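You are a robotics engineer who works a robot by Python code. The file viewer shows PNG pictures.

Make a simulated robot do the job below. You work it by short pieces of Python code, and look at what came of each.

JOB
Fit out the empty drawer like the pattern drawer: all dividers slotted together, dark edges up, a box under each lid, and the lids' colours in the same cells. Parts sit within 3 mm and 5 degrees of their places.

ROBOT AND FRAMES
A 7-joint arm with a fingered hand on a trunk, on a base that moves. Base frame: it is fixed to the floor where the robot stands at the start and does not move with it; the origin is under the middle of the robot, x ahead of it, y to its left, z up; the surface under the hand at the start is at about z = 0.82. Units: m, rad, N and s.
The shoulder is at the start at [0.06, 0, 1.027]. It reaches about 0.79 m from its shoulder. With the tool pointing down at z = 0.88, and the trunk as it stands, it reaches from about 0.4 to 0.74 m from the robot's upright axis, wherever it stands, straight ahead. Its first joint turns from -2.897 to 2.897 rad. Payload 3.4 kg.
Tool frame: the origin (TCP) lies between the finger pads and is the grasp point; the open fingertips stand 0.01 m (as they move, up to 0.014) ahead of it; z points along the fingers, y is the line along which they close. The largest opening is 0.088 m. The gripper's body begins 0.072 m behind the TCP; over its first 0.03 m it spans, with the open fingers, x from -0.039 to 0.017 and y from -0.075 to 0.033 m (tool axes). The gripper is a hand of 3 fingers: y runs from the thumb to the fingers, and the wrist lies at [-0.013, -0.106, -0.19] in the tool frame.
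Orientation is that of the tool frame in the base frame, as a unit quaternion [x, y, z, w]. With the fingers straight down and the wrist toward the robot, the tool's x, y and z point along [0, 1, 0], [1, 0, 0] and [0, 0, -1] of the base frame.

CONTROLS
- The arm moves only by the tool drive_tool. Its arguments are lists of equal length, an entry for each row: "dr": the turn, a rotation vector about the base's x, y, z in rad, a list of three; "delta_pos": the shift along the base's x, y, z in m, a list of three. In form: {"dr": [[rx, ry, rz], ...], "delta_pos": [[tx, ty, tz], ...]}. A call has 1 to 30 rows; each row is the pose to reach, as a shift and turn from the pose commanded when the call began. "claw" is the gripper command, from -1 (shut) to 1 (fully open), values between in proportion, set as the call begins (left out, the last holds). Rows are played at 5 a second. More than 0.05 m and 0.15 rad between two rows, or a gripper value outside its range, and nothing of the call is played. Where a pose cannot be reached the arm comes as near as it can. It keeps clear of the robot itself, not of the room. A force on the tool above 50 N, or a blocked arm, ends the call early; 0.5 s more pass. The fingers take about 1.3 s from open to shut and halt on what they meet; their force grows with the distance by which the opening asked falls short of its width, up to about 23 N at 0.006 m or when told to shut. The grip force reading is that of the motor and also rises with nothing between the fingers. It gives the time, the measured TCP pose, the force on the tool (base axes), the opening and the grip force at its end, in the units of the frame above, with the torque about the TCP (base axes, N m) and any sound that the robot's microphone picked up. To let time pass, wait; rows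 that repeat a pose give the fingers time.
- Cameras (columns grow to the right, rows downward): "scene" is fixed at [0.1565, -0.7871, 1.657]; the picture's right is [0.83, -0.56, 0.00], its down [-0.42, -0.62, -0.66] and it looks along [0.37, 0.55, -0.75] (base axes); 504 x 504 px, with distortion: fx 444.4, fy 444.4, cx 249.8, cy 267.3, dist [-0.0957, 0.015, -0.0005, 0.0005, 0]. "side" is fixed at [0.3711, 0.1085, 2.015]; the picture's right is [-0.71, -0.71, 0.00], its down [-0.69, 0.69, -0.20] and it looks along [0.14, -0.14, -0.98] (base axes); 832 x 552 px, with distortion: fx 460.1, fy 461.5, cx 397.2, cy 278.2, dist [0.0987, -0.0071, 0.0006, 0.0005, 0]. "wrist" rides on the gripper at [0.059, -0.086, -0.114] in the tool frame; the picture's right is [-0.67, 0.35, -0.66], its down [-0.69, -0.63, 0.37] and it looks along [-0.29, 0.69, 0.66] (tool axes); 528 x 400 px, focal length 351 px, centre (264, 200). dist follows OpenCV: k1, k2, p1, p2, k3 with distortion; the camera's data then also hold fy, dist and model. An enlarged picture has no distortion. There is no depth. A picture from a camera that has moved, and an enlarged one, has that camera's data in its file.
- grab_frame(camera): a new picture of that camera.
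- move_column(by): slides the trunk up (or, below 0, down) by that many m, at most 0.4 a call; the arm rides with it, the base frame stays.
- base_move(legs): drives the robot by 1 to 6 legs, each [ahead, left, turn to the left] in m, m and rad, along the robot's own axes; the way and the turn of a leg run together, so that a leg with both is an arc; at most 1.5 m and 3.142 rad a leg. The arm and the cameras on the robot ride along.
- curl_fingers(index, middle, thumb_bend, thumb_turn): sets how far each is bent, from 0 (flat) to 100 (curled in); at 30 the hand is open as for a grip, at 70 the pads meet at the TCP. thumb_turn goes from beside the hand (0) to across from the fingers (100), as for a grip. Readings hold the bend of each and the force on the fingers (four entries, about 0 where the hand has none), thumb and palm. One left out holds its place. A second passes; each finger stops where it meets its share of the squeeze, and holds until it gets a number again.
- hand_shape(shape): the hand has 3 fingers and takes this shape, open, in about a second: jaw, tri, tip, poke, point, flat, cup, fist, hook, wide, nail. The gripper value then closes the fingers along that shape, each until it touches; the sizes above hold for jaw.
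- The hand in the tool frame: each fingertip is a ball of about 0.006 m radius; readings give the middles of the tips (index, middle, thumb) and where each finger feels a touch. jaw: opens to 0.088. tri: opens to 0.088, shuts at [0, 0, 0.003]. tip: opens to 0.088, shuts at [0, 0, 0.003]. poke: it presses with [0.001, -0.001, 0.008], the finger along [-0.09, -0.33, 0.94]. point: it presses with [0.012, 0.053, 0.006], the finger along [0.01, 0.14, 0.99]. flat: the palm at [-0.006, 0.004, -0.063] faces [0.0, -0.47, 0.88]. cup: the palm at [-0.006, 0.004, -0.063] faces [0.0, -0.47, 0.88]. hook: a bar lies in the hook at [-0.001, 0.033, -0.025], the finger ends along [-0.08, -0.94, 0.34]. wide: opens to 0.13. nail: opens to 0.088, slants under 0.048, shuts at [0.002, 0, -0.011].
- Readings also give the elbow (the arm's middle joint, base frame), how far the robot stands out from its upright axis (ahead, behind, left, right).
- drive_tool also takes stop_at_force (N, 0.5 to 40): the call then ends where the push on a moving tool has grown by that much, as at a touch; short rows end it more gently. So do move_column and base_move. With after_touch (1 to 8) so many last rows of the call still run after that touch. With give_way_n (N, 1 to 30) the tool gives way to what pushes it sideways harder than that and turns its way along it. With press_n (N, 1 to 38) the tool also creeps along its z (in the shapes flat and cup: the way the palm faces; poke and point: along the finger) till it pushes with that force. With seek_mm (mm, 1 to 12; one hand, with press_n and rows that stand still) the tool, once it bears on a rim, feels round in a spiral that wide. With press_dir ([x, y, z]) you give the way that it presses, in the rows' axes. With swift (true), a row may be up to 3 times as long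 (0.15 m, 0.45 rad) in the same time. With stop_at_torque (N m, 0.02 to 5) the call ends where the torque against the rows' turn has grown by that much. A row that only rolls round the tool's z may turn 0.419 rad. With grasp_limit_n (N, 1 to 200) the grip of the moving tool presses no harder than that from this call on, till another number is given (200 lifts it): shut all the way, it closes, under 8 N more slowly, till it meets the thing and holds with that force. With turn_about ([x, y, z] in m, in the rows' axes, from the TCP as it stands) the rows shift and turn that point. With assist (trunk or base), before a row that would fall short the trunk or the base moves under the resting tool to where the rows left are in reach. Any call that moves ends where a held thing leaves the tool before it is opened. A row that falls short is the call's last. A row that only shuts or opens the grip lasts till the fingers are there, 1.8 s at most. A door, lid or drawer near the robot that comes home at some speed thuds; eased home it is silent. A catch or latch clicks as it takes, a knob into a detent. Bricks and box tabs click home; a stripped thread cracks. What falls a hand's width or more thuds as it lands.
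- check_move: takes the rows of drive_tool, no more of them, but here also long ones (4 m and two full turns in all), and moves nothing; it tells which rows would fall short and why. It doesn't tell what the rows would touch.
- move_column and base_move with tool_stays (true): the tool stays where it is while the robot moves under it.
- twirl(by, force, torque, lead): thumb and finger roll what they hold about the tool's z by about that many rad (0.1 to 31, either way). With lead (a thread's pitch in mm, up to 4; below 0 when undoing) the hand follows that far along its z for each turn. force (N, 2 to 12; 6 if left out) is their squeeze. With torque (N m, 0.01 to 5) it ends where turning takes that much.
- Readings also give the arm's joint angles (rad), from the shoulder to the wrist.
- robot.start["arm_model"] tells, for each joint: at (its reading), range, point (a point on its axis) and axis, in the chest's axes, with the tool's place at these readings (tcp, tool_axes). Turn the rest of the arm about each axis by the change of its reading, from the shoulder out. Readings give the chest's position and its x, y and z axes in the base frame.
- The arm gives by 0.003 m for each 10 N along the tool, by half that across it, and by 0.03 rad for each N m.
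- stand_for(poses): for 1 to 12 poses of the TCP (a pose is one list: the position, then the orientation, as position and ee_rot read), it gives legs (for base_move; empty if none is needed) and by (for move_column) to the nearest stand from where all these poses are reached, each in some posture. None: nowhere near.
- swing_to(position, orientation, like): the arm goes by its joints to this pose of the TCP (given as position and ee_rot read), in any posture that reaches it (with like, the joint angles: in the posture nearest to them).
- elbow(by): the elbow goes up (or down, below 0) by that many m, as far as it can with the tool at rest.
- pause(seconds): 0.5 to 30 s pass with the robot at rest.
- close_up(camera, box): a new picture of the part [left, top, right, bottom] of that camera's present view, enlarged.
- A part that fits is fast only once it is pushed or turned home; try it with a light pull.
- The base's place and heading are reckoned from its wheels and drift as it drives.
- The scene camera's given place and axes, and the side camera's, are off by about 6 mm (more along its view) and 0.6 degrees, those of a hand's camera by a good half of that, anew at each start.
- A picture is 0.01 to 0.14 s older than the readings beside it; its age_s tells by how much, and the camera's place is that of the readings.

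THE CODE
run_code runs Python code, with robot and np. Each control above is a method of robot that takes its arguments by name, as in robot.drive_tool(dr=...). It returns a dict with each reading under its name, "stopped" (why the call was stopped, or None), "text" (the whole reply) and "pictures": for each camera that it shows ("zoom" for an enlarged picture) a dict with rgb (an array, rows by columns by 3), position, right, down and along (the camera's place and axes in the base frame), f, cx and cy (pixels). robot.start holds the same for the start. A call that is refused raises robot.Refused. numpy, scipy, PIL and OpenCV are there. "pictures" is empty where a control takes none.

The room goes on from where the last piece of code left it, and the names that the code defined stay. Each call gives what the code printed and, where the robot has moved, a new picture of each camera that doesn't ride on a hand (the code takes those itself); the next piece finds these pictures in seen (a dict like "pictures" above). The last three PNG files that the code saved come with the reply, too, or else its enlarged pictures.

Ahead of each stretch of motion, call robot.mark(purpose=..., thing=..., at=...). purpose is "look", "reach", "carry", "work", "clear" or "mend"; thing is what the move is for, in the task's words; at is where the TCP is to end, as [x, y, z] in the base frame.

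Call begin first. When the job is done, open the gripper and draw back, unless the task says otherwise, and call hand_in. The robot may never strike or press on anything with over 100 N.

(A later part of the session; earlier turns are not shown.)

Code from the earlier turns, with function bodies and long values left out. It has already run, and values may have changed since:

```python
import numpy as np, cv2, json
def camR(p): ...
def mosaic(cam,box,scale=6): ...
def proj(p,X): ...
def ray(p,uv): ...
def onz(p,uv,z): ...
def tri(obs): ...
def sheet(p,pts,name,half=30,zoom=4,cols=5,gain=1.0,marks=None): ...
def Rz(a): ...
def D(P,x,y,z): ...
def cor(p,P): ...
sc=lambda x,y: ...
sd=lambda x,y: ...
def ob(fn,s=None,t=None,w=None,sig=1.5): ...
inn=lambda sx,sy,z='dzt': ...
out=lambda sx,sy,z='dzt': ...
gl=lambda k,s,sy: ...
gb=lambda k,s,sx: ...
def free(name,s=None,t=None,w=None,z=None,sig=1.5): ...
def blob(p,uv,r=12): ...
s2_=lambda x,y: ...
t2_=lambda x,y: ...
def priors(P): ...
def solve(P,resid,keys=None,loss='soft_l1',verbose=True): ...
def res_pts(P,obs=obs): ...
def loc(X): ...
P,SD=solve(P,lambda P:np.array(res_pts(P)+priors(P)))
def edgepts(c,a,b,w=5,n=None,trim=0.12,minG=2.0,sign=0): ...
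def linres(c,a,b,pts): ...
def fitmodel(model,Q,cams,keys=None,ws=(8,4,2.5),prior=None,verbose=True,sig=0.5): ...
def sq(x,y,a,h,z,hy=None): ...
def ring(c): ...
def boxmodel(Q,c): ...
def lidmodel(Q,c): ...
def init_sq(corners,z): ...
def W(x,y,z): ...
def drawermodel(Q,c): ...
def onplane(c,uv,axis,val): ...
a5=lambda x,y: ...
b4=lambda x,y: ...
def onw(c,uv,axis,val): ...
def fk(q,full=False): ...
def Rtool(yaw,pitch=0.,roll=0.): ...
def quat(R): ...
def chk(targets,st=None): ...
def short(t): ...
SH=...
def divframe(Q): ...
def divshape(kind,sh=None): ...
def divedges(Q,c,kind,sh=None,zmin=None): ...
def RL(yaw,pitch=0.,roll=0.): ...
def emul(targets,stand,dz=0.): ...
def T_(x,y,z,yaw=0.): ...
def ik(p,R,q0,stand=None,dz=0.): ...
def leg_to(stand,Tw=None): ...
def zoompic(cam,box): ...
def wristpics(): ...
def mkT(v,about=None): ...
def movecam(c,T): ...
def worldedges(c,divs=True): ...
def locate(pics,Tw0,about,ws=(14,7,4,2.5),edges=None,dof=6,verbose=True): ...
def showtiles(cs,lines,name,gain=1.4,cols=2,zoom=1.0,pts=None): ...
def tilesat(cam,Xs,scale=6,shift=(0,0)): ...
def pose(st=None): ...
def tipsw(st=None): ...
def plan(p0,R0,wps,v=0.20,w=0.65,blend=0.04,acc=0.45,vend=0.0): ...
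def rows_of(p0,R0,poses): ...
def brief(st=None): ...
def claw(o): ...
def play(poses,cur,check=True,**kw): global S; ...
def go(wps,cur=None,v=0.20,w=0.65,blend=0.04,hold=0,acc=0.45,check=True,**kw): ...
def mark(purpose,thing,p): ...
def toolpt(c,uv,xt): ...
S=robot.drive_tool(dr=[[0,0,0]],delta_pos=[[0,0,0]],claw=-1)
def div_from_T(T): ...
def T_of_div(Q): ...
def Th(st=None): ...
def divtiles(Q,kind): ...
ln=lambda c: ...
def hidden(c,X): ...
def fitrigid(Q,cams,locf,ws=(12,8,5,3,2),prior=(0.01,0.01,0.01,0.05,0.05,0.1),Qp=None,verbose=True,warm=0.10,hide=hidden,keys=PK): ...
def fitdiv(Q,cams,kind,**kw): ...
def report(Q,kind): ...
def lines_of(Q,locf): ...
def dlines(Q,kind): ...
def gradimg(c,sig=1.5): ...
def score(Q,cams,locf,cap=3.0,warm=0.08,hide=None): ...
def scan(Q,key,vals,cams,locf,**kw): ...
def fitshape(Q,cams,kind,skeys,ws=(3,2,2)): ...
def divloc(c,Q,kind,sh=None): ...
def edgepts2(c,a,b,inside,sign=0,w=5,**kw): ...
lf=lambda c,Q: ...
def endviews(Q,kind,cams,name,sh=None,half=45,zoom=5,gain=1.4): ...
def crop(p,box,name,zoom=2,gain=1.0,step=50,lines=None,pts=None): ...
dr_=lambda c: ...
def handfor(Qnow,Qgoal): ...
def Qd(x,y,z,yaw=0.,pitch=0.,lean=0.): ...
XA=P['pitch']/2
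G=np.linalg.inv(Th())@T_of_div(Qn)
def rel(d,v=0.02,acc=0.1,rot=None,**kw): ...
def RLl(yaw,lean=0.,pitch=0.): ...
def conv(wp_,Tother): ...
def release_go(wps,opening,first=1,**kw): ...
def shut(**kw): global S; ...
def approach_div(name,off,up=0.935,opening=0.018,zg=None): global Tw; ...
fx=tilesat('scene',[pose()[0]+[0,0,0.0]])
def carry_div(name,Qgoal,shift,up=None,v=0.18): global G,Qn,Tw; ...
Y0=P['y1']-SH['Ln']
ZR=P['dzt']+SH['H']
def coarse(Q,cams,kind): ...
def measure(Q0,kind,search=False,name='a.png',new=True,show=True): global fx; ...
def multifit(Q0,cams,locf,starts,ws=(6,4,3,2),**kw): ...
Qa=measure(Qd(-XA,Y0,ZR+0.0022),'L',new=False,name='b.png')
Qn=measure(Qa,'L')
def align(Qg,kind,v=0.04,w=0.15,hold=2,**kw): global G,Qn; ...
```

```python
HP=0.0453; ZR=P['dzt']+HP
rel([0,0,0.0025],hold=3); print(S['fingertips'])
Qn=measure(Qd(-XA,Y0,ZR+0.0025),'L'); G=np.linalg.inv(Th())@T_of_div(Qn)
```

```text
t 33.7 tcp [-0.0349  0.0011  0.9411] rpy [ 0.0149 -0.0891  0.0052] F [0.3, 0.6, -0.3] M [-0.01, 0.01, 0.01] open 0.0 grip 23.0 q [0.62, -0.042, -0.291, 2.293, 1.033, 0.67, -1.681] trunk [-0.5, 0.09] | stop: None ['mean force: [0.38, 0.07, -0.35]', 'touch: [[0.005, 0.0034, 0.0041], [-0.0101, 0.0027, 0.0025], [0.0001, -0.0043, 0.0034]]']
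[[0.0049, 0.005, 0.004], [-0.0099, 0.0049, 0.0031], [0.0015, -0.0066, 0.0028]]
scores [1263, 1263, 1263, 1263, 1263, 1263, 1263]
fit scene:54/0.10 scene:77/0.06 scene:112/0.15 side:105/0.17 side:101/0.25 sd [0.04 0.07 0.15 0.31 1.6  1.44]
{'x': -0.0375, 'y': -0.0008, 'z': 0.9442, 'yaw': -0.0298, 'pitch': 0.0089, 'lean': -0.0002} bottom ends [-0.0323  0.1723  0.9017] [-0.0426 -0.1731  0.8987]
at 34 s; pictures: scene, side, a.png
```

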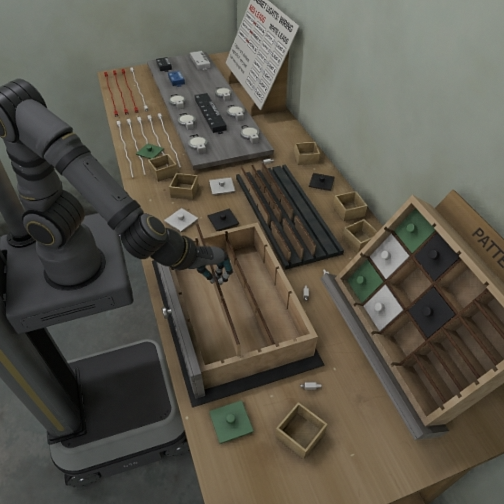

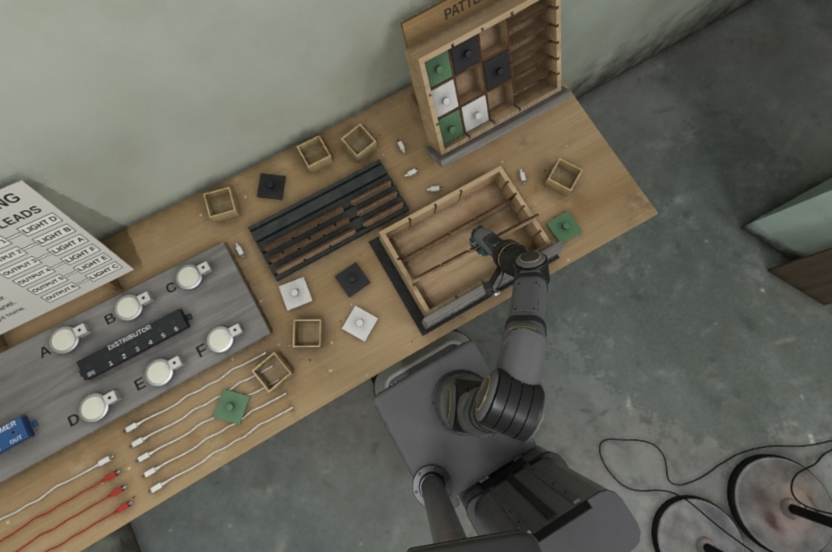

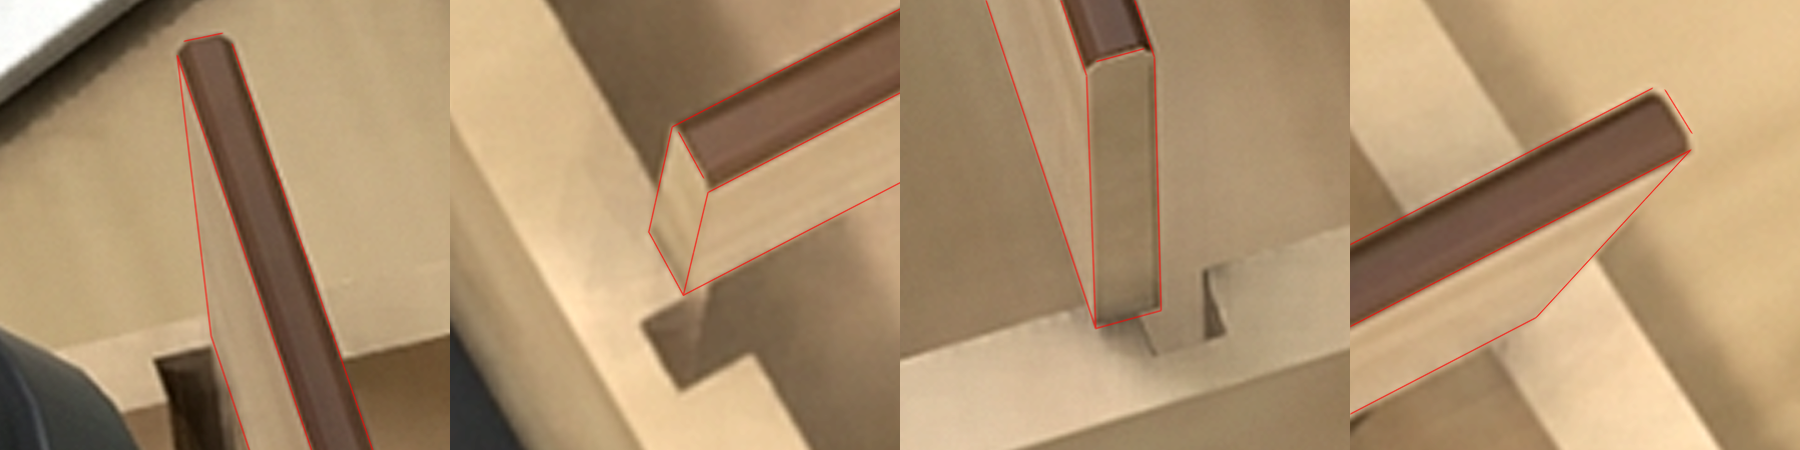

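```python
align(Qd(-XA,Y0,ZR+0.0026),'L',w=0.05,v=0.015)
```

```text
t 35.1 tcp [-0.0373  0.001   0.9421] rpy [ 0.0052 -0.0904  0.0369] F [-0.3, -0.2, -0.9] M [0.01, 0.02, 0.04] open 0.0 grip 23.4 q [0.621, -0.038, -0.293, 2.286, 1.025, 0.693, -1.703] trunk [-0.5, 0.09] | stop: None ['mean force: [-0.22, 0.08, -0.7]', 'touch: [[0.0051, 0.003, 0.0038], [-0.0105, 0.0014, 0.0026], [-0.0002, -0.004, 0.0035]]']
[[0.0049, 0.005, 0.004], [-0.0103, 0.0053, 0.0027], [0.0015, -0.0066, 0.0028]]
scores [1257, 1257, 1257, 1257, 1257, 1257, 1257]
fit scene:55/0.31 scene:81/0.10 scene:113/0.16 side:100/0.25 side:102/0.34 sd [0.04 0.09 0.22 0.41 2.43 1.51]
{'x': -0.0385, 'y': -0.0001, 'z': 0.945, 'yaw': -0.0076, 'pitch': -0.0163, 'lean': -0.0046} bottom ends [-0.037   0.172   0.8982] [-0.0396 -0.1736  0.9038]
at 35 s; pictures: scene, side, a.png
```

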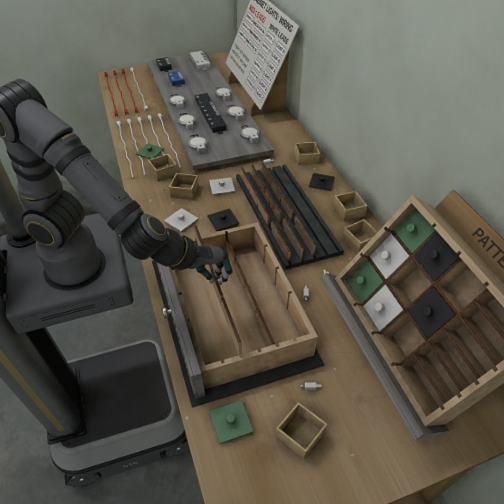

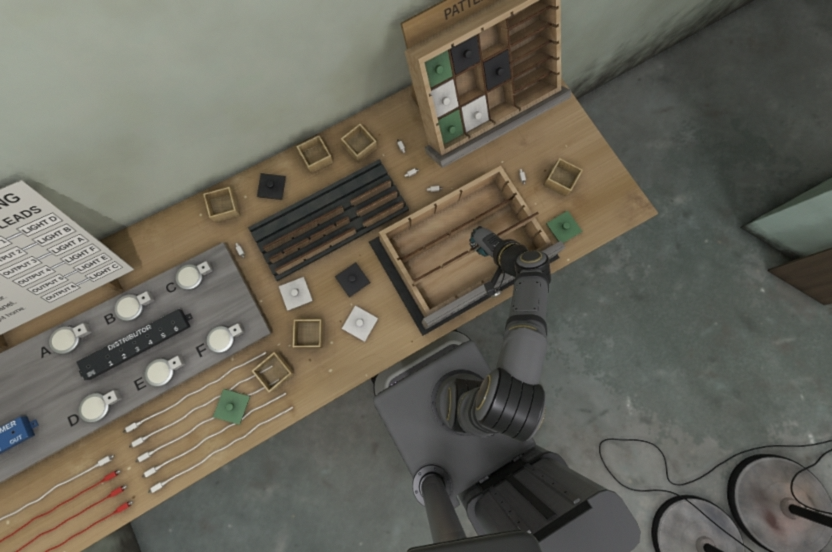

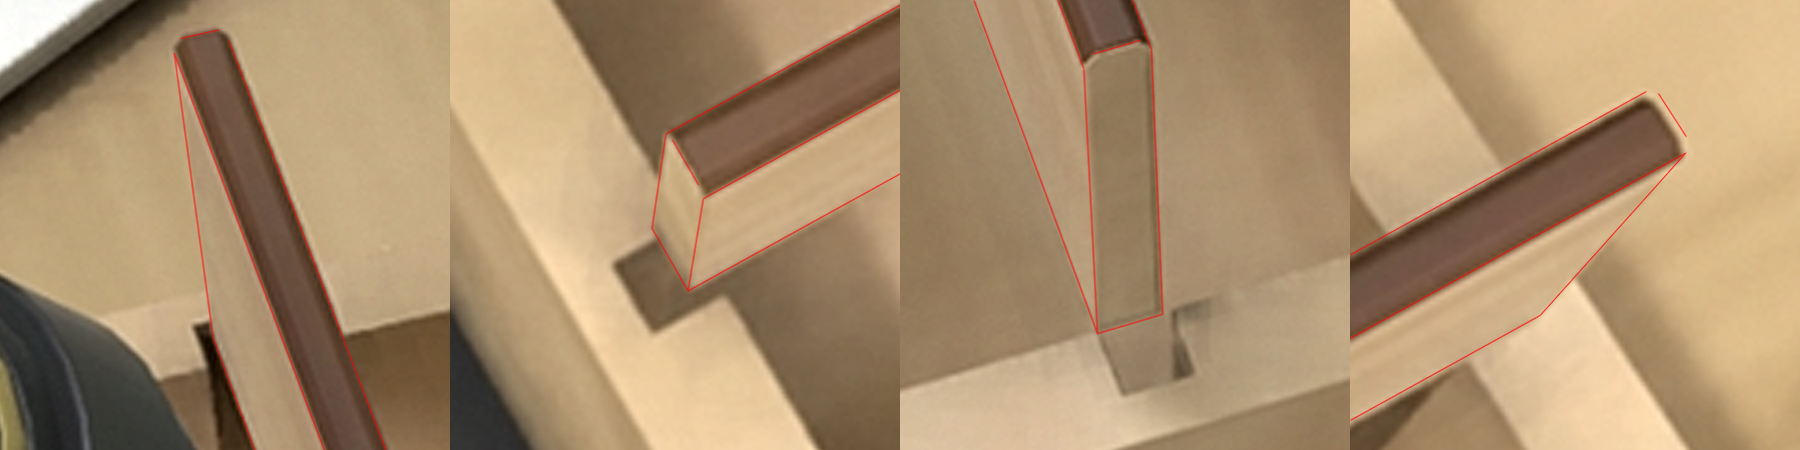

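```python
Qg1={**Qn,'x':-XA,'y':Y0+0.0005,'yaw':0.0005,'z':Qn['z']+0.0005,'lean':0.}
Qg2={**Qg1,'z':Qn['z']-0.0032}
cur=pose(); a=handfor(Qn,Qg1); b=handfor(Qn,Qg2)
ps=plan(cur[0],cur[1],[a],v=0.015,w=0.05,acc=0.1)+[a]+plan(a[0],a[1],[b],v=0.01,w=0.05,acc=0.1)
play(ps,cur); print(S['fingertips'])
Qn=measure(Qg2,'L')
```

```text
t 36.5 tcp [-0.0347  0.0024  0.9397] rpy [ 0.0098 -0.0841  0.0467] F [0.7, -0.1, 1.0] M [0.03, 0.0, -0.03] open 0.0 grip 23.3 q [0.62, -0.026, -0.293, 2.283, 1.025, 0.695, -1.709] trunk [-0.5, 0.09] | stop: None ['touch: [[0.0052, 0.0023, 0.0043], [-0.011, 0.0023, 0.0022], [-0.0004, -0.0035, 0.0025]]']
[[0.0049, 0.005, 0.004], [-0.0103, 0.0053, 0.0027], [0.0003, -0.0075, 0.003]]
scores [1272, 1272, 1272, 1272, 1272, 1272, 1272]
fit scene:58/0.16 scene:82/0.08 scene:114/0.15 side:105/0.18 side:105/0.21 sd [0.04 0.08 0.15 0.3  1.41 1.4 ]
{'x': -0.0376, 'y': 0.0006, 'z': 0.942, 'yaw': 0.0232, 'pitch': -0.0019, 'lean': 0.0049} bottom ends [-0.0418  0.1733  0.8977] [-0.0338 -0.1722  0.8983]
at 37 s; pictures: scene, side, a.png
```

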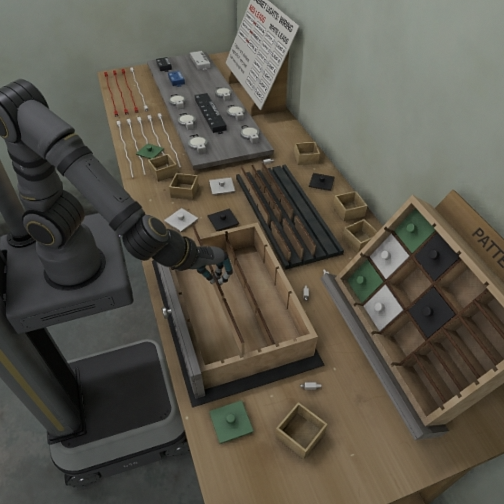

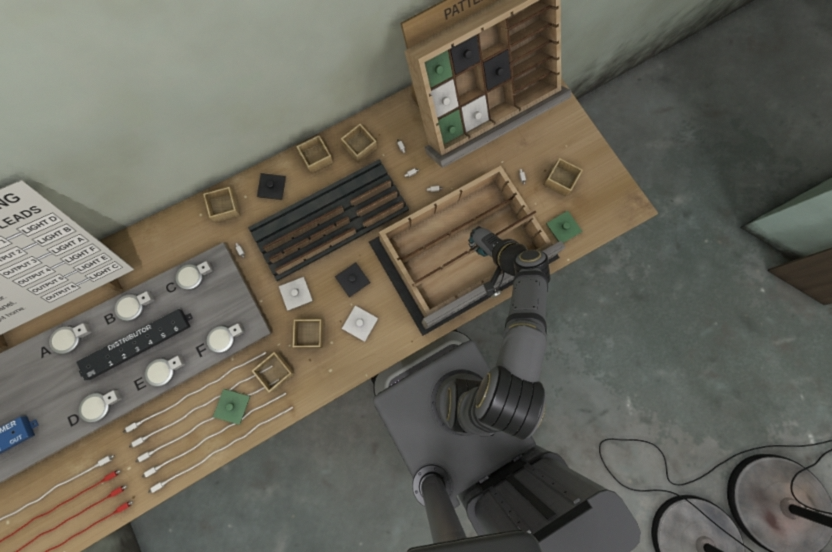

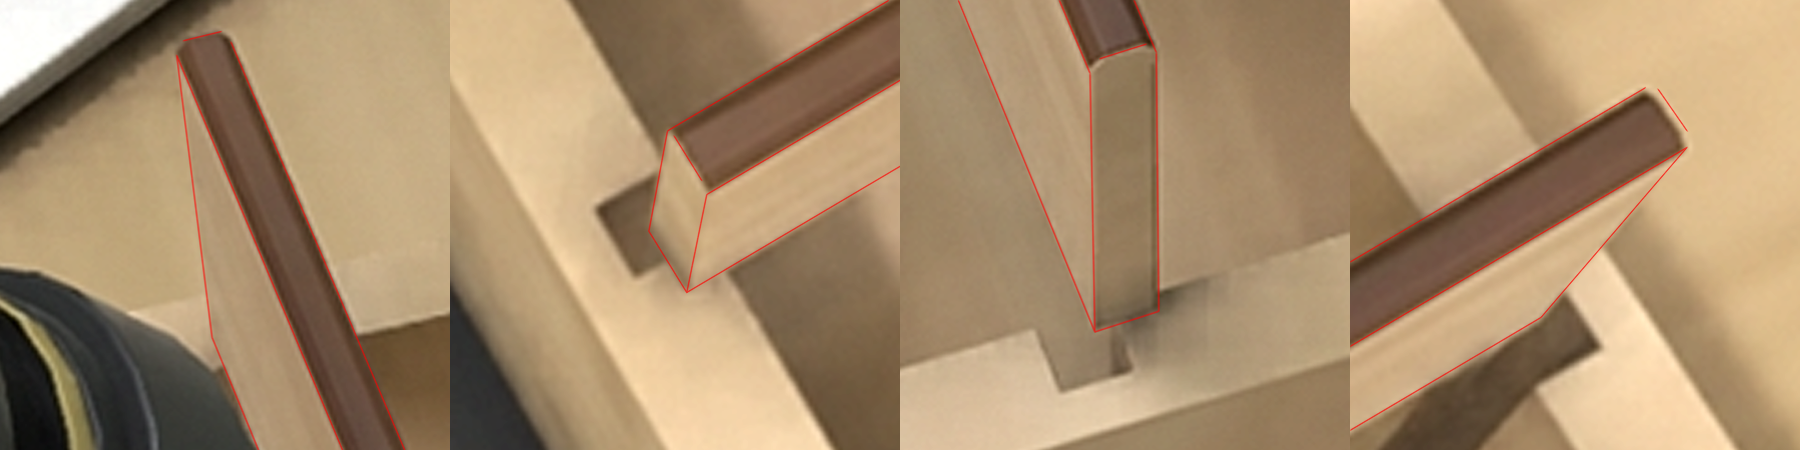

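```python
def ends(Q,kind):
    o,R=divframe(Q); L=divshape(kind)[0]; return loc(o+R@[0,L/2,-HP]),loc(o+R@[0,-L/2,-HP])
def from_ends(a,b,lean,kind):
    """pose with the bottom's +y end at a and the other toward b"""
    L=divshape(kind)[0]; d=np.array(a)-b; d/=np.linalg.norm(d)
    yaw=np.arctan2(-d[0],d[1]); Q=Qd(0,0,0,yaw=yaw,pitch=np.arcsin(d[2]),lean=lean)
    m=(np.array(a)+b)/2-np.mean(ends(Q,kind),0); Q.update(x=m[0],y=m[1],z=m[2]); return Q
def via(Qs,v=0.015,w=0.05,hold=1,**kw):
    cur=pose(); ps=[]; last=cur
    for Q in Qs:
        h=handfor(Qn,Q); ps+=plan(last[0],last[1],[h],v=v,w=w,acc=0.1); last=h
    play(ps+[last]*hold,cur,**kw); print(S['fingertips'])
a,b=ends(Qn,'L'); print(a,b)
a1=a+[0,0,-0.0001]; b1=b+[0,0,0.003]; b2=np.array([-XA,b[1],b1[2]])
Qs=[from_ends(a1,b1,0.003,'L'),from_ends(a1,b2,0.003,'L')]
via(Qs); Qn=measure(Qs[-1],'L'); print(ends(Qn,'L'))
```

```text
[-0.0418  0.1733  0.8964] [-0.0338 -0.1722  0.897 ]
t 37.9 tcp [-0.0387  0.001   0.9405] rpy [-0.0064 -0.0888  0.0391] F [0.3, 1.6, -0.9] M [0.04, -0.02, 0.03] open 0.0 grip 23.2 q [0.62, -0.049, -0.293, 2.302, 1.028, 0.677, -1.714] trunk [-0.5, 0.09] | stop: None ['touch: [[0.0047, 0.0025, 0.0041], [-0.0101, 0.0027, 0.0032], [-0.0008, -0.0033, 0.0036]]']
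[[0.0049, 0.005, 0.004], [-0.0108, 0.006, 0.003], [-0.0009, -0.0069, 0.003]]
scores [1219, 1219, 1219, 1219, 1219, 1219, 1219]
fit scene:46/0.18 scene:82/0.10 scene:117/0.17 side:106/0.22 side:104/0.35 sd [0.04 0.08 0.17 0.39 1.93 1.47]
{'x': -0.0398, 'y': 0.0006, 'z': 0.9434, 'yaw': 0.079, 'pitch': -0.0108, 'lean': 0.0122} bottom ends [-0.054   0.1723  0.8976] [-0.0266 -0.1722  0.9013]
(array([-0.054 ,  0.1723,  0.8963]), array([-0.0267, -0.1722,  0.9   ]))
at 38 s; pictures: scene, side, a.png
```

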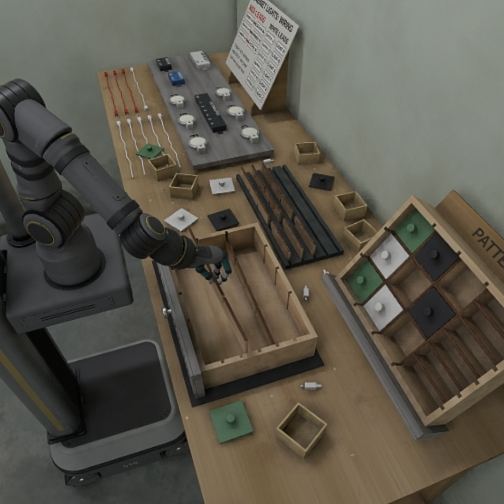

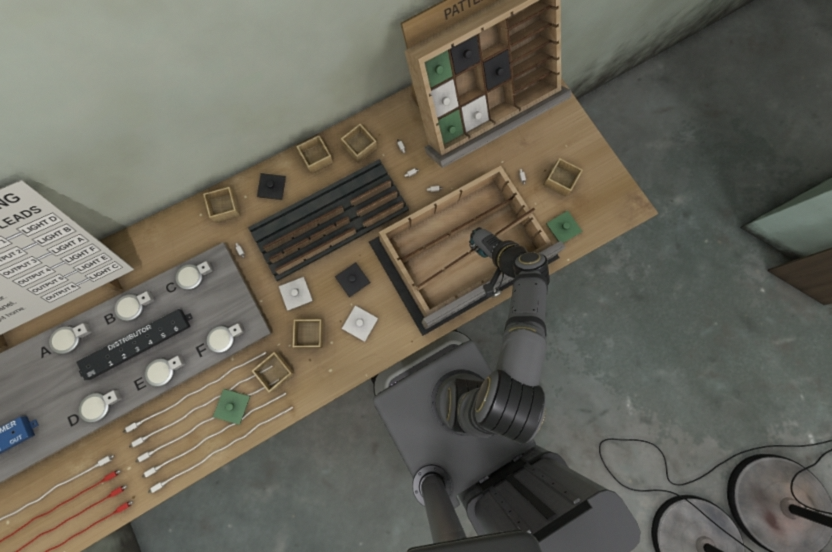

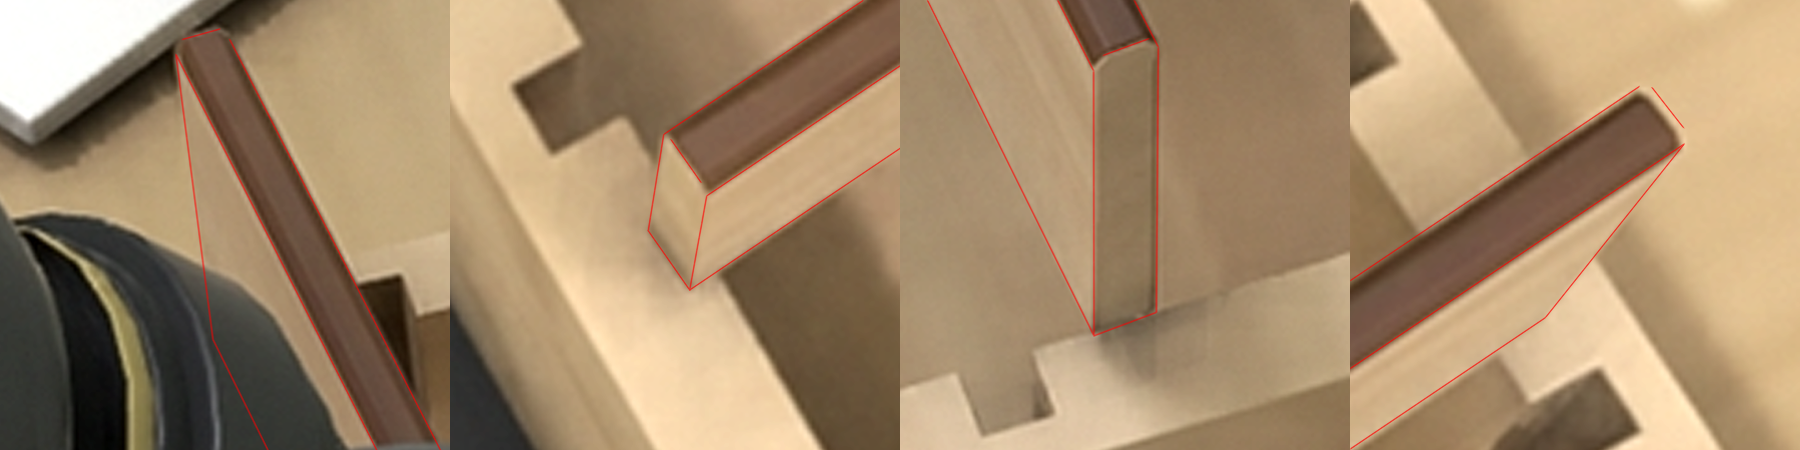

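```python
mark('mend','long divider',W(-XA,0,0.946))
Qs=[{**Qn,'z':ZR+0.0045,'pitch':-0.005},Qd(-XA,Y0,ZR+0.005)]
via(Qs,hold=2); Qn=measure(Qs[-1],'L'); print(ends(Qn,'L'))
S=robot.pause(seconds=0.5); brief(); print(S['fingertips'],S['finger forces'],S['bend'])
Qn=measure(Qn,'L',name='b.png'); print(ends(Qn,'L'))
```

```text
t 40.6 tcp [-0.0362  0.0013  0.944 ] rpy [ 0.0044 -0.0921 -0.0415] F [0.1, 0.2, -0.5] M [-0.03, -0.04, 0.0] open 0.0 grip 22.9 q [0.613, -0.077, -0.281, 2.32, 1.025, 0.621, -1.634] trunk [-0.5, 0.09] | stop: None ['mean force: [0.09, -0.24, -0.29]', 'touch: [[0.0056, 0.0021, 0.0043], [-0.0122, 0.0019, 0.0036], [-0.0013, -0.0045, 0.0023]]']
[[0.005, 0.0036, 0.0029], [-0.0108, 0.006, 0.003], [-0.0009, -0.0069, 0.003]]
scores [1260, 1260, 1260, 1260, 1260, 1260, 1260]
fit scene:54/0.18 scene:78/0.09 scene:117/0.16 side:104/0.17 side:104/0.20 sd [0.04 0.08 0.19 0.37 2.14 1.39]
{'x': -0.0389, 'y': -0.0006, 'z': 0.9467, 'yaw': -0.0077, 'pitch': -0.0116, 'lean': 0.0003} bottom ends [-0.0376  0.1716  0.9007] [-0.0403 -0.1739  0.9047]
(array([-0.0376,  0.1716,  0.8994]), array([-0.0403, -0.174 ,  0.9034]))
t 41.1 tcp [-0.0362  0.0013  0.9439] rpy [ 0.0043 -0.0922 -0.0387] F [1.0, -1.0, -1.4] M [0.0, 0.0, 0.01] open 0.0 grip 22.9 q [0.613, -0.075, -0.281, 2.32, 1.025, 0.621, -1.635] trunk [-0.5, 0.09] | stop: None ['mean force: [-0.09, -0.11, -0.55]', 'touch: [[0.0065, 0.0018, 0.0038], [-0.0113, 0.0024, 0.0029], [-0.0004, -0.0037, 0.0031]]']
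[[0.005, 0.0036, 0.0029], [-0.0108, 0.006, 0.003], [-0.0009, -0.0069, 0.003]] [16.5, 9.6, 0.0, 0.0, 26.0, 0.0] [68.0, 70.0, 70.0, 100.0]
scores [1255, 1255, 1255, 1255, 1255, 1255, 1255]
fit scene:52/0.19 scene:78/0.08 scene:116/0.15 side:105/0.18 side:103/0.22 sd [0.04 0.08 0.19 0.36 2.02 1.39]
{'x': -0.039, 'y': -0.0007, 'z': 0.9467, 'yaw': -0.0074, 'pitch': -0.0115, 'lean': 0.0005} bottom ends [-0.0377  0.1716  0.9007] [-0.0403 -0.174   0.9047]
(array([-0.0377,  0.1716,  0.8994]), array([-0.0403, -0.174 ,  0.9034]))
at 41 s; pictures: scene, side, a.png, b.png
```

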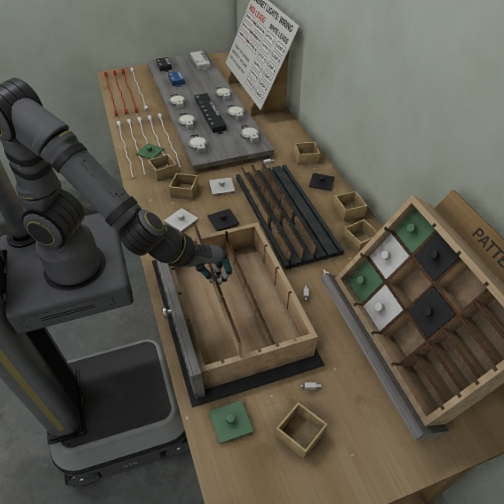

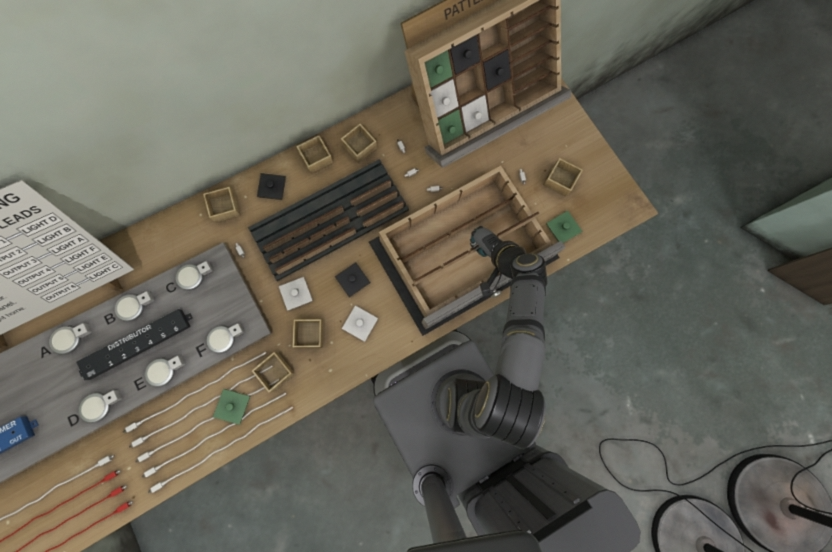

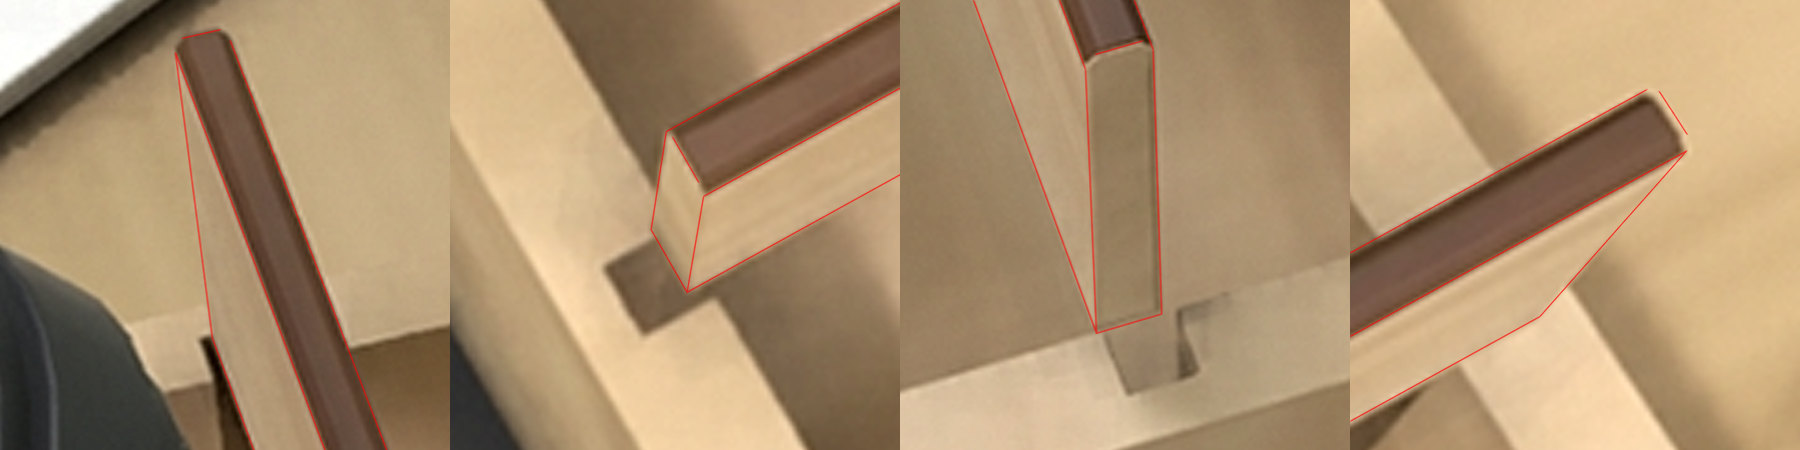

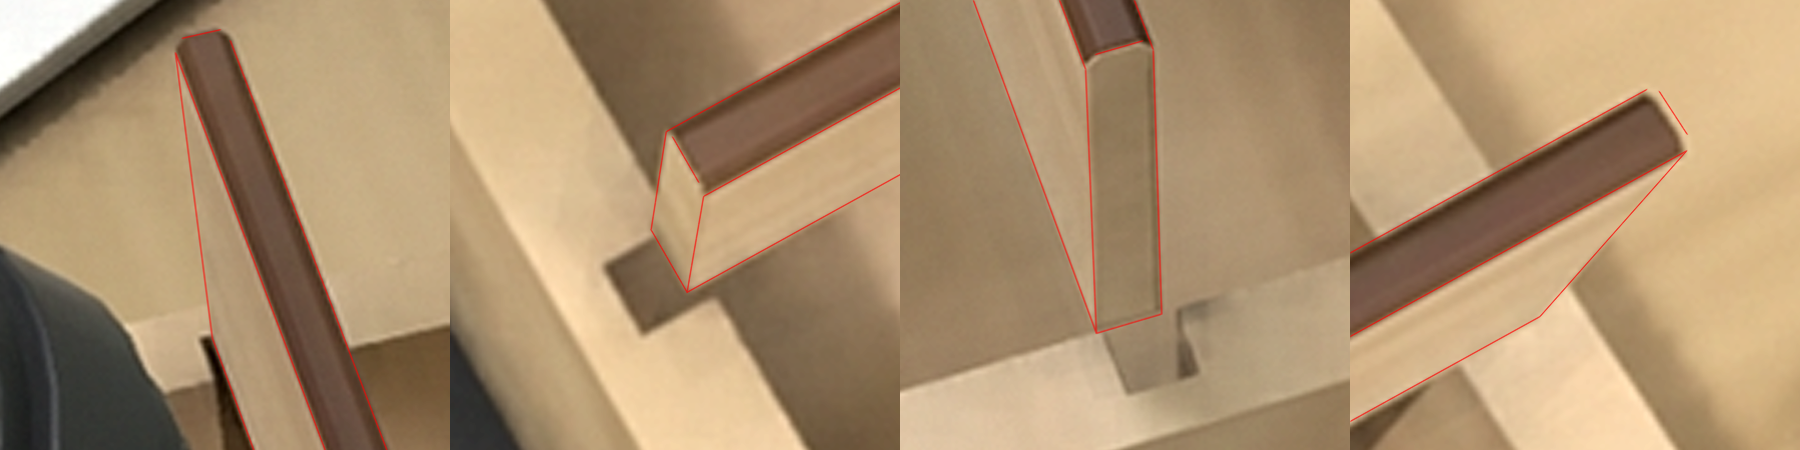

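```python
mark('carry','long divider',W(-XA,0,0.873))
Qs=[Qd(-XA,Y0,ZR+0.0025,pitch=-0.004)]
via(Qs,hold=2); Qn=measure(Qs[-1],'L'); print(ends(Qn,'L'))
```

```text
t 42.1 tcp [-0.0353  0.0026  0.9405] rpy [ 0.0108 -0.0969 -0.0391] F [0.2, -0.5, -0.5] M [0.0, 0.01, -0.02] open 0.0 grip 22.7 q [0.611, -0.065, -0.284, 2.321, 1.045, 0.623, -1.651] trunk [-0.5, 0.09] | stop: None ['mean force: [0.0, -0.47, -0.7]', 'touch: [[0.0051, 0.0012, 0.0039], [-0.0087, 0.0019, 0.0031], [0.0001, -0.0038, 0.0032]]']
[[0.005, 0.0036, 0.0029], [-0.0085, 0.0048, 0.0032], [-0.0004, -0.0078, 0.0035]]
scores [1258, 1258, 1258, 1258, 1258, 1258, 1258]
fit scene:51/0.23 scene:76/0.09 scene:112/0.13 side:99/0.21 side:99/0.11 sd [0.04 0.1  0.22 0.41 3.02 1.43]
{'x': -0.0385, 'y': 0.0011, 'z': 0.9443, 'yaw': 0.0092, 'pitch': 0.0022, 'lean': -0.0271} bottom ends [-0.0389  0.174   0.9007] [-0.0357 -0.1716  0.9   ]
(array([-0.0389,  0.174 ,  0.8994]), array([-0.0357, -0.1716,  0.8987]))
at 42 s; pictures: scene, side, a.png
```

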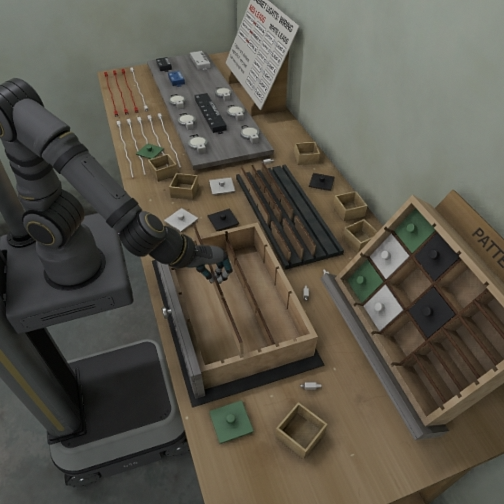

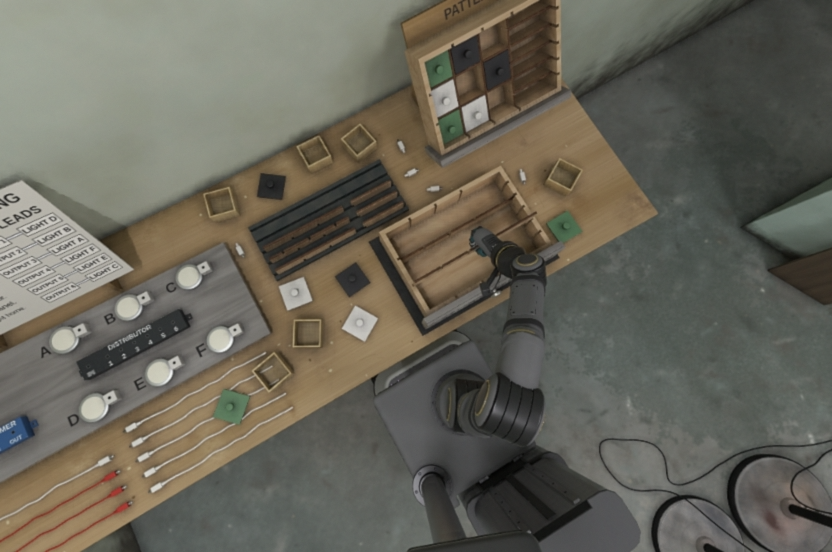

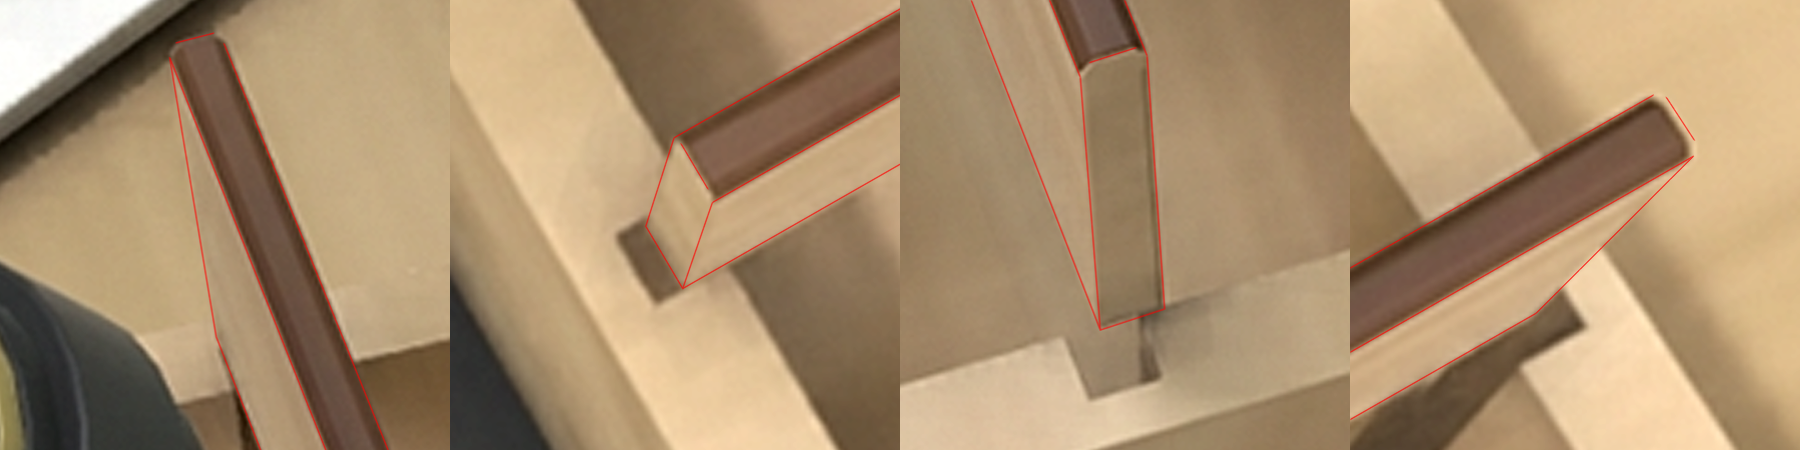

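```python
Qs=[Qd(-XA,Y0,ZR+0.003,pitch=-0.002)]
via(Qs,hold=3,claw=claw(0.0031)); print(S['finger forces'],S['bend']); Qn=measure(Qs[-1],'L'); print(ends(Qn,'L'))
```

```text
t 44.3 tcp [-0.036   0.0014  0.9416] rpy [ 0.0128 -0.0708 -0.049 ] F [0.7, -0.8, -0.1] M [-0.02, 0.0, -0.02] open 0.0042 grip 9.3 q [0.609, -0.061, -0.274, 2.306, 0.993, 0.616, -1.587] trunk [-0.5, 0.09] | stop: None ['mean force: [0.04, -0.13, -0.14]', 'touch: [[0.0035, 0.0002, 0.003], [-0.0102, 0.0028, 0.0023], [-0.0002, -0.0048, 0.0013]]']
[[0.0052, 0.0052, 0.0027], [-0.0088, 0.0071, 0.0026], [-0.0005, -0.0085, 0.002]]
[7.3, 1.8, 0.1, 0.0, 9.0, 0.0] [70.0, 70.0, 67.0, 100.0]
scores [1254, 1254, 1254, 1254, 1254, 1254, 1254]
fit scene:53/0.18 scene:78/0.08 scene:119/0.14 side:105/0.16 side:102/0.13 sd [0.04 0.07 0.14 0.31 1.52 1.37]
{'x': -0.0378, 'y': -0.0004, 'z': 0.9419, 'yaw': 0.0438, 'pitch': -0.003, 'lean': 0.011} bottom ends [-0.0459  0.1721  0.8974] [-0.0307 -0.1732  0.8985]
(array([-0.0459,  0.1721,  0.8961]), array([-0.0307, -0.1732,  0.8972]))
at 44 s; pictures: scene, side, a.png
```

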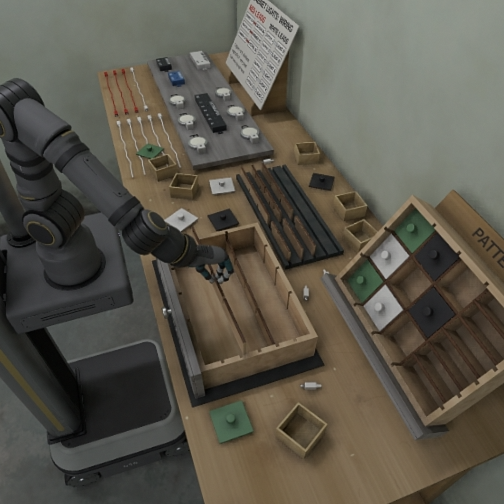

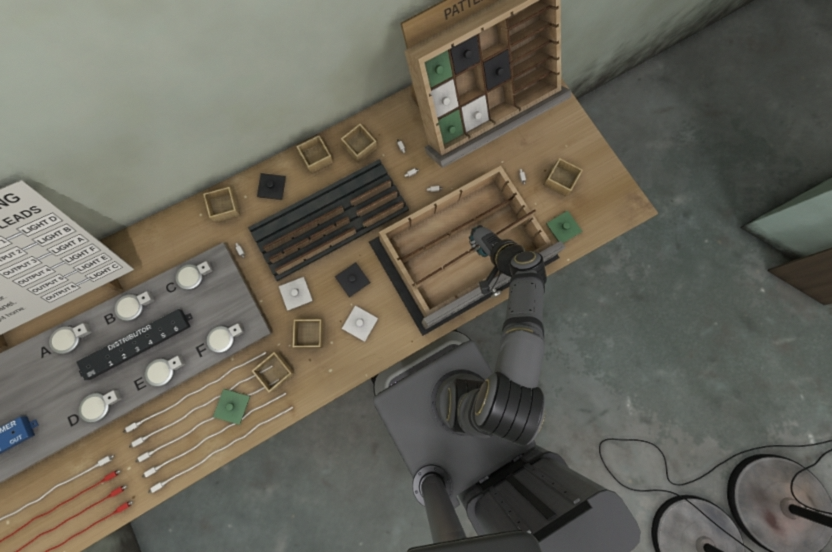

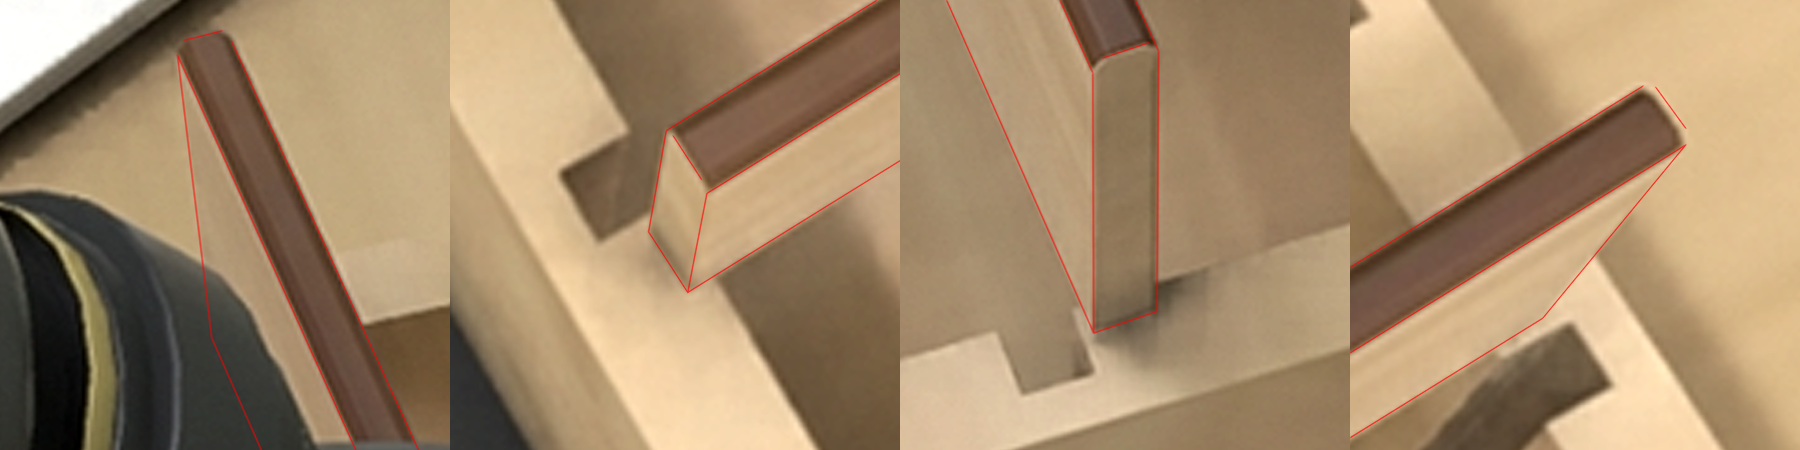

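```python
mark('mend','long divider',W(-0.037,0,0.9335))
p,R=pose()
release_go([(p+[0,0,-0.008],RLl(0.04,-0.07))],0.012,v=0.03,w=0.2,acc=0.15)
S=robot.drive_tool(dr=[[0,0,0]]*2,delta_pos=[[0,0,0]]*2,claw=claw(0.0015)); brief(); print(S['fingertips'],S['finger forces'],S['bend'])
Qn=measure(Qn,'L'); print(ends(Qn,'L'))
```

```text
t 46.4 tcp [-0.0345  0.0003  0.9341] rpy [-0.0017 -0.0697  0.046 ] F [-0.4, -0.1, -0.1] M [0.02, -0.01, 0.02] open 0.0121 grip 0.1 q [0.613, -0.016, -0.288, 2.285, 1.023, 0.67, -1.71] trunk [-0.5, 0.09] | stop: None []
t 47.6 tcp [-0.0346  0.0002  0.9338] rpy [-0.0017 -0.0697  0.046 ] F [-0.4, 0.0, -0.1] M [0.0, -0.03, -0.01] open 0.0005 grip 23.0 q [0.613, -0.014, -0.288, 2.283, 1.023, 0.67, -1.71] trunk [-0.5, 0.09] | stop: None ['mean force: [0.01, 0.21, 0.17]', 'touch: [[0.0058, 0.0022, 0.0028], [-0.0096, 0.0017, 0.0025], [-0.0001, -0.004, 0.0023]]']
[[0.0046, 0.0044, 0.0036], [-0.0077, 0.0064, 0.0025], [0.0002, -0.0069, 0.0026]] [15.1, 7.6, 0.0, 0.0, 22.6, 0.1] [70.0, 70.0, 69.0, 100.0]
scores [1255, 1255, 1255, 1255, 1255, 1255, 1255]
fit scene:66/0.16 scene:88/0.13 scene:114/0.15 side:109/0.19 side:107/0.33 sd [0.04 0.08 0.15 0.37 1.85 1.42]
{'x': -0.0367, 'y': -0.0003, 'z': 0.9429, 'yaw': 0.064, 'pitch': 0.0025, 'lean': 0.0179} bottom ends [-0.0485  0.1722  0.8993] [-0.0264 -0.1727  0.8985]
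(array([-0.0485,  0.1722,  0.898 ]), array([-0.0264, -0.1727,  0.8972]))
at 48 s; pictures: scene, side, a.png
```

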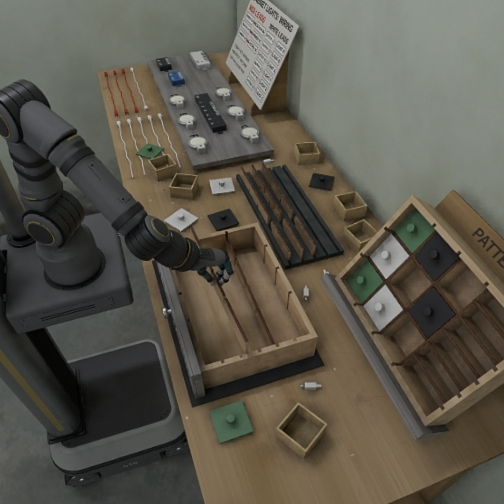

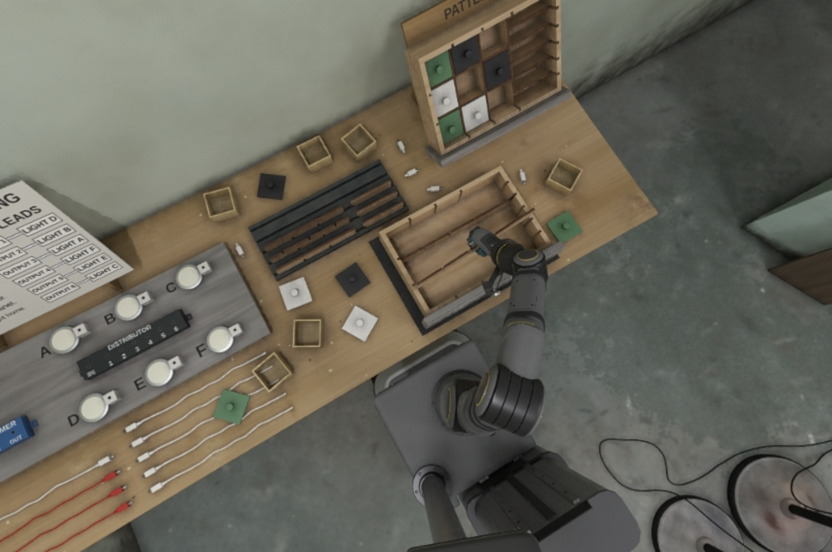

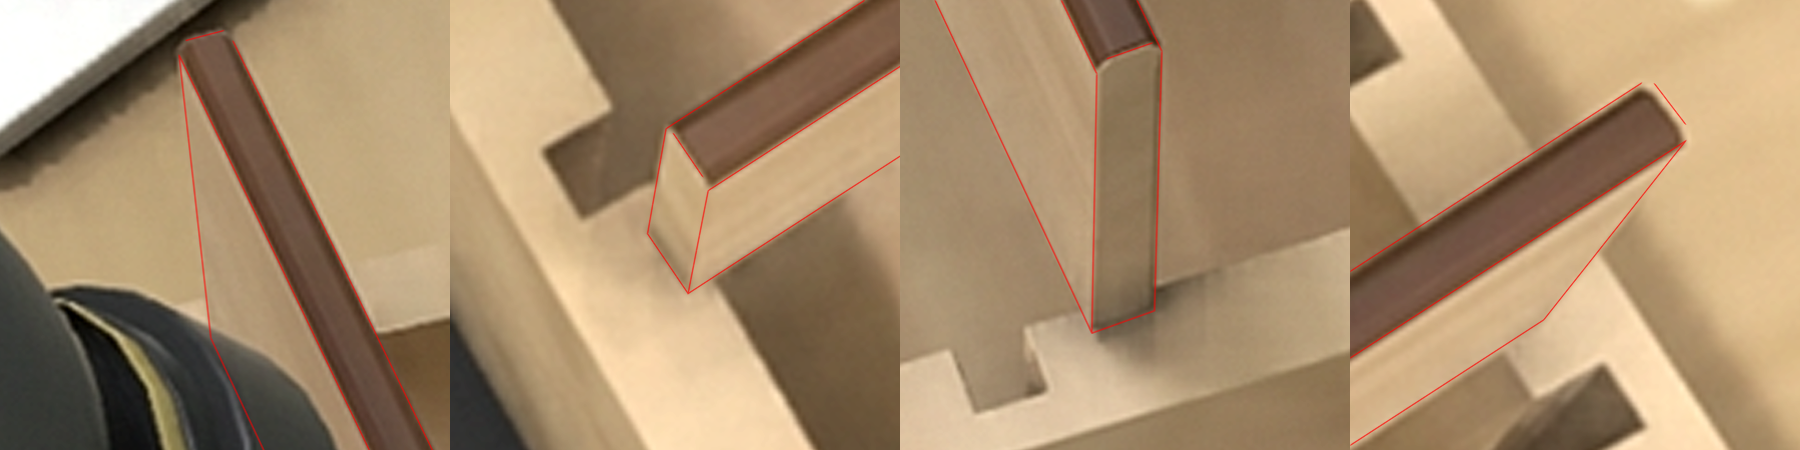

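```python
mark('carry','long divider',W(-XA,0,0.867))
Qs=[{**Qn,'z':ZR+0.004},Qd(-XA,Y0,ZR+0.0045)]
via(Qs,hold=2,w=0.08); print(S['finger forces'],S['bend']); Qn=measure(Qs[-1],'L'); print(ends(Qn,'L'))
```

```text
t 49.8 tcp [-0.0344  0.0009  0.9374] rpy [-0.0092 -0.0926 -0.0208] F [0.1, 0.2, -0.9] M [0.0, -0.07, -0.01] open 0.0004 grip 23.3 q [0.607, -0.056, -0.284, 2.323, 1.054, 0.613, -1.689] trunk [-0.5, 0.09] | stop: None ['mean force: [-0.21, -0.24, -0.57]', 'touch: [[0.0045, 0.002, 0.0033], [-0.0095, 0.0017, 0.0026], [0.0004, -0.0042, 0.0013]]']
[[0.0046, 0.0044, 0.0036], [-0.0089, 0.0057, 0.0024], [0.0002, -0.0069, 0.0026]]
[14.7, 7.2, 0.0, 0.0, 22.0, 0.0] [70.0, 70.0, 69.0, 100.0]
scores [1264, 1264, 1264, 1264, 1264, 1264, 1264]
fit scene:67/0.16 scene:88/0.08 scene:113/0.20 side:108/0.16 side:104/0.23 sd [0.03 0.07 0.14 0.29 1.31 1.43]
{'x': -0.0378, 'y': -0.001, 'z': 0.9466, 'yaw': -0.0207, 'pitch': 0.0079, 'lean': -0.0007} bottom ends [-0.0341  0.1721  0.904 ] [-0.0413 -0.1734  0.9013]
(array([-0.0341,  0.1721,  0.9027]), array([-0.0413, -0.1734,  0.9   ]))
at 50 s; pictures: scene, side, a.png
```

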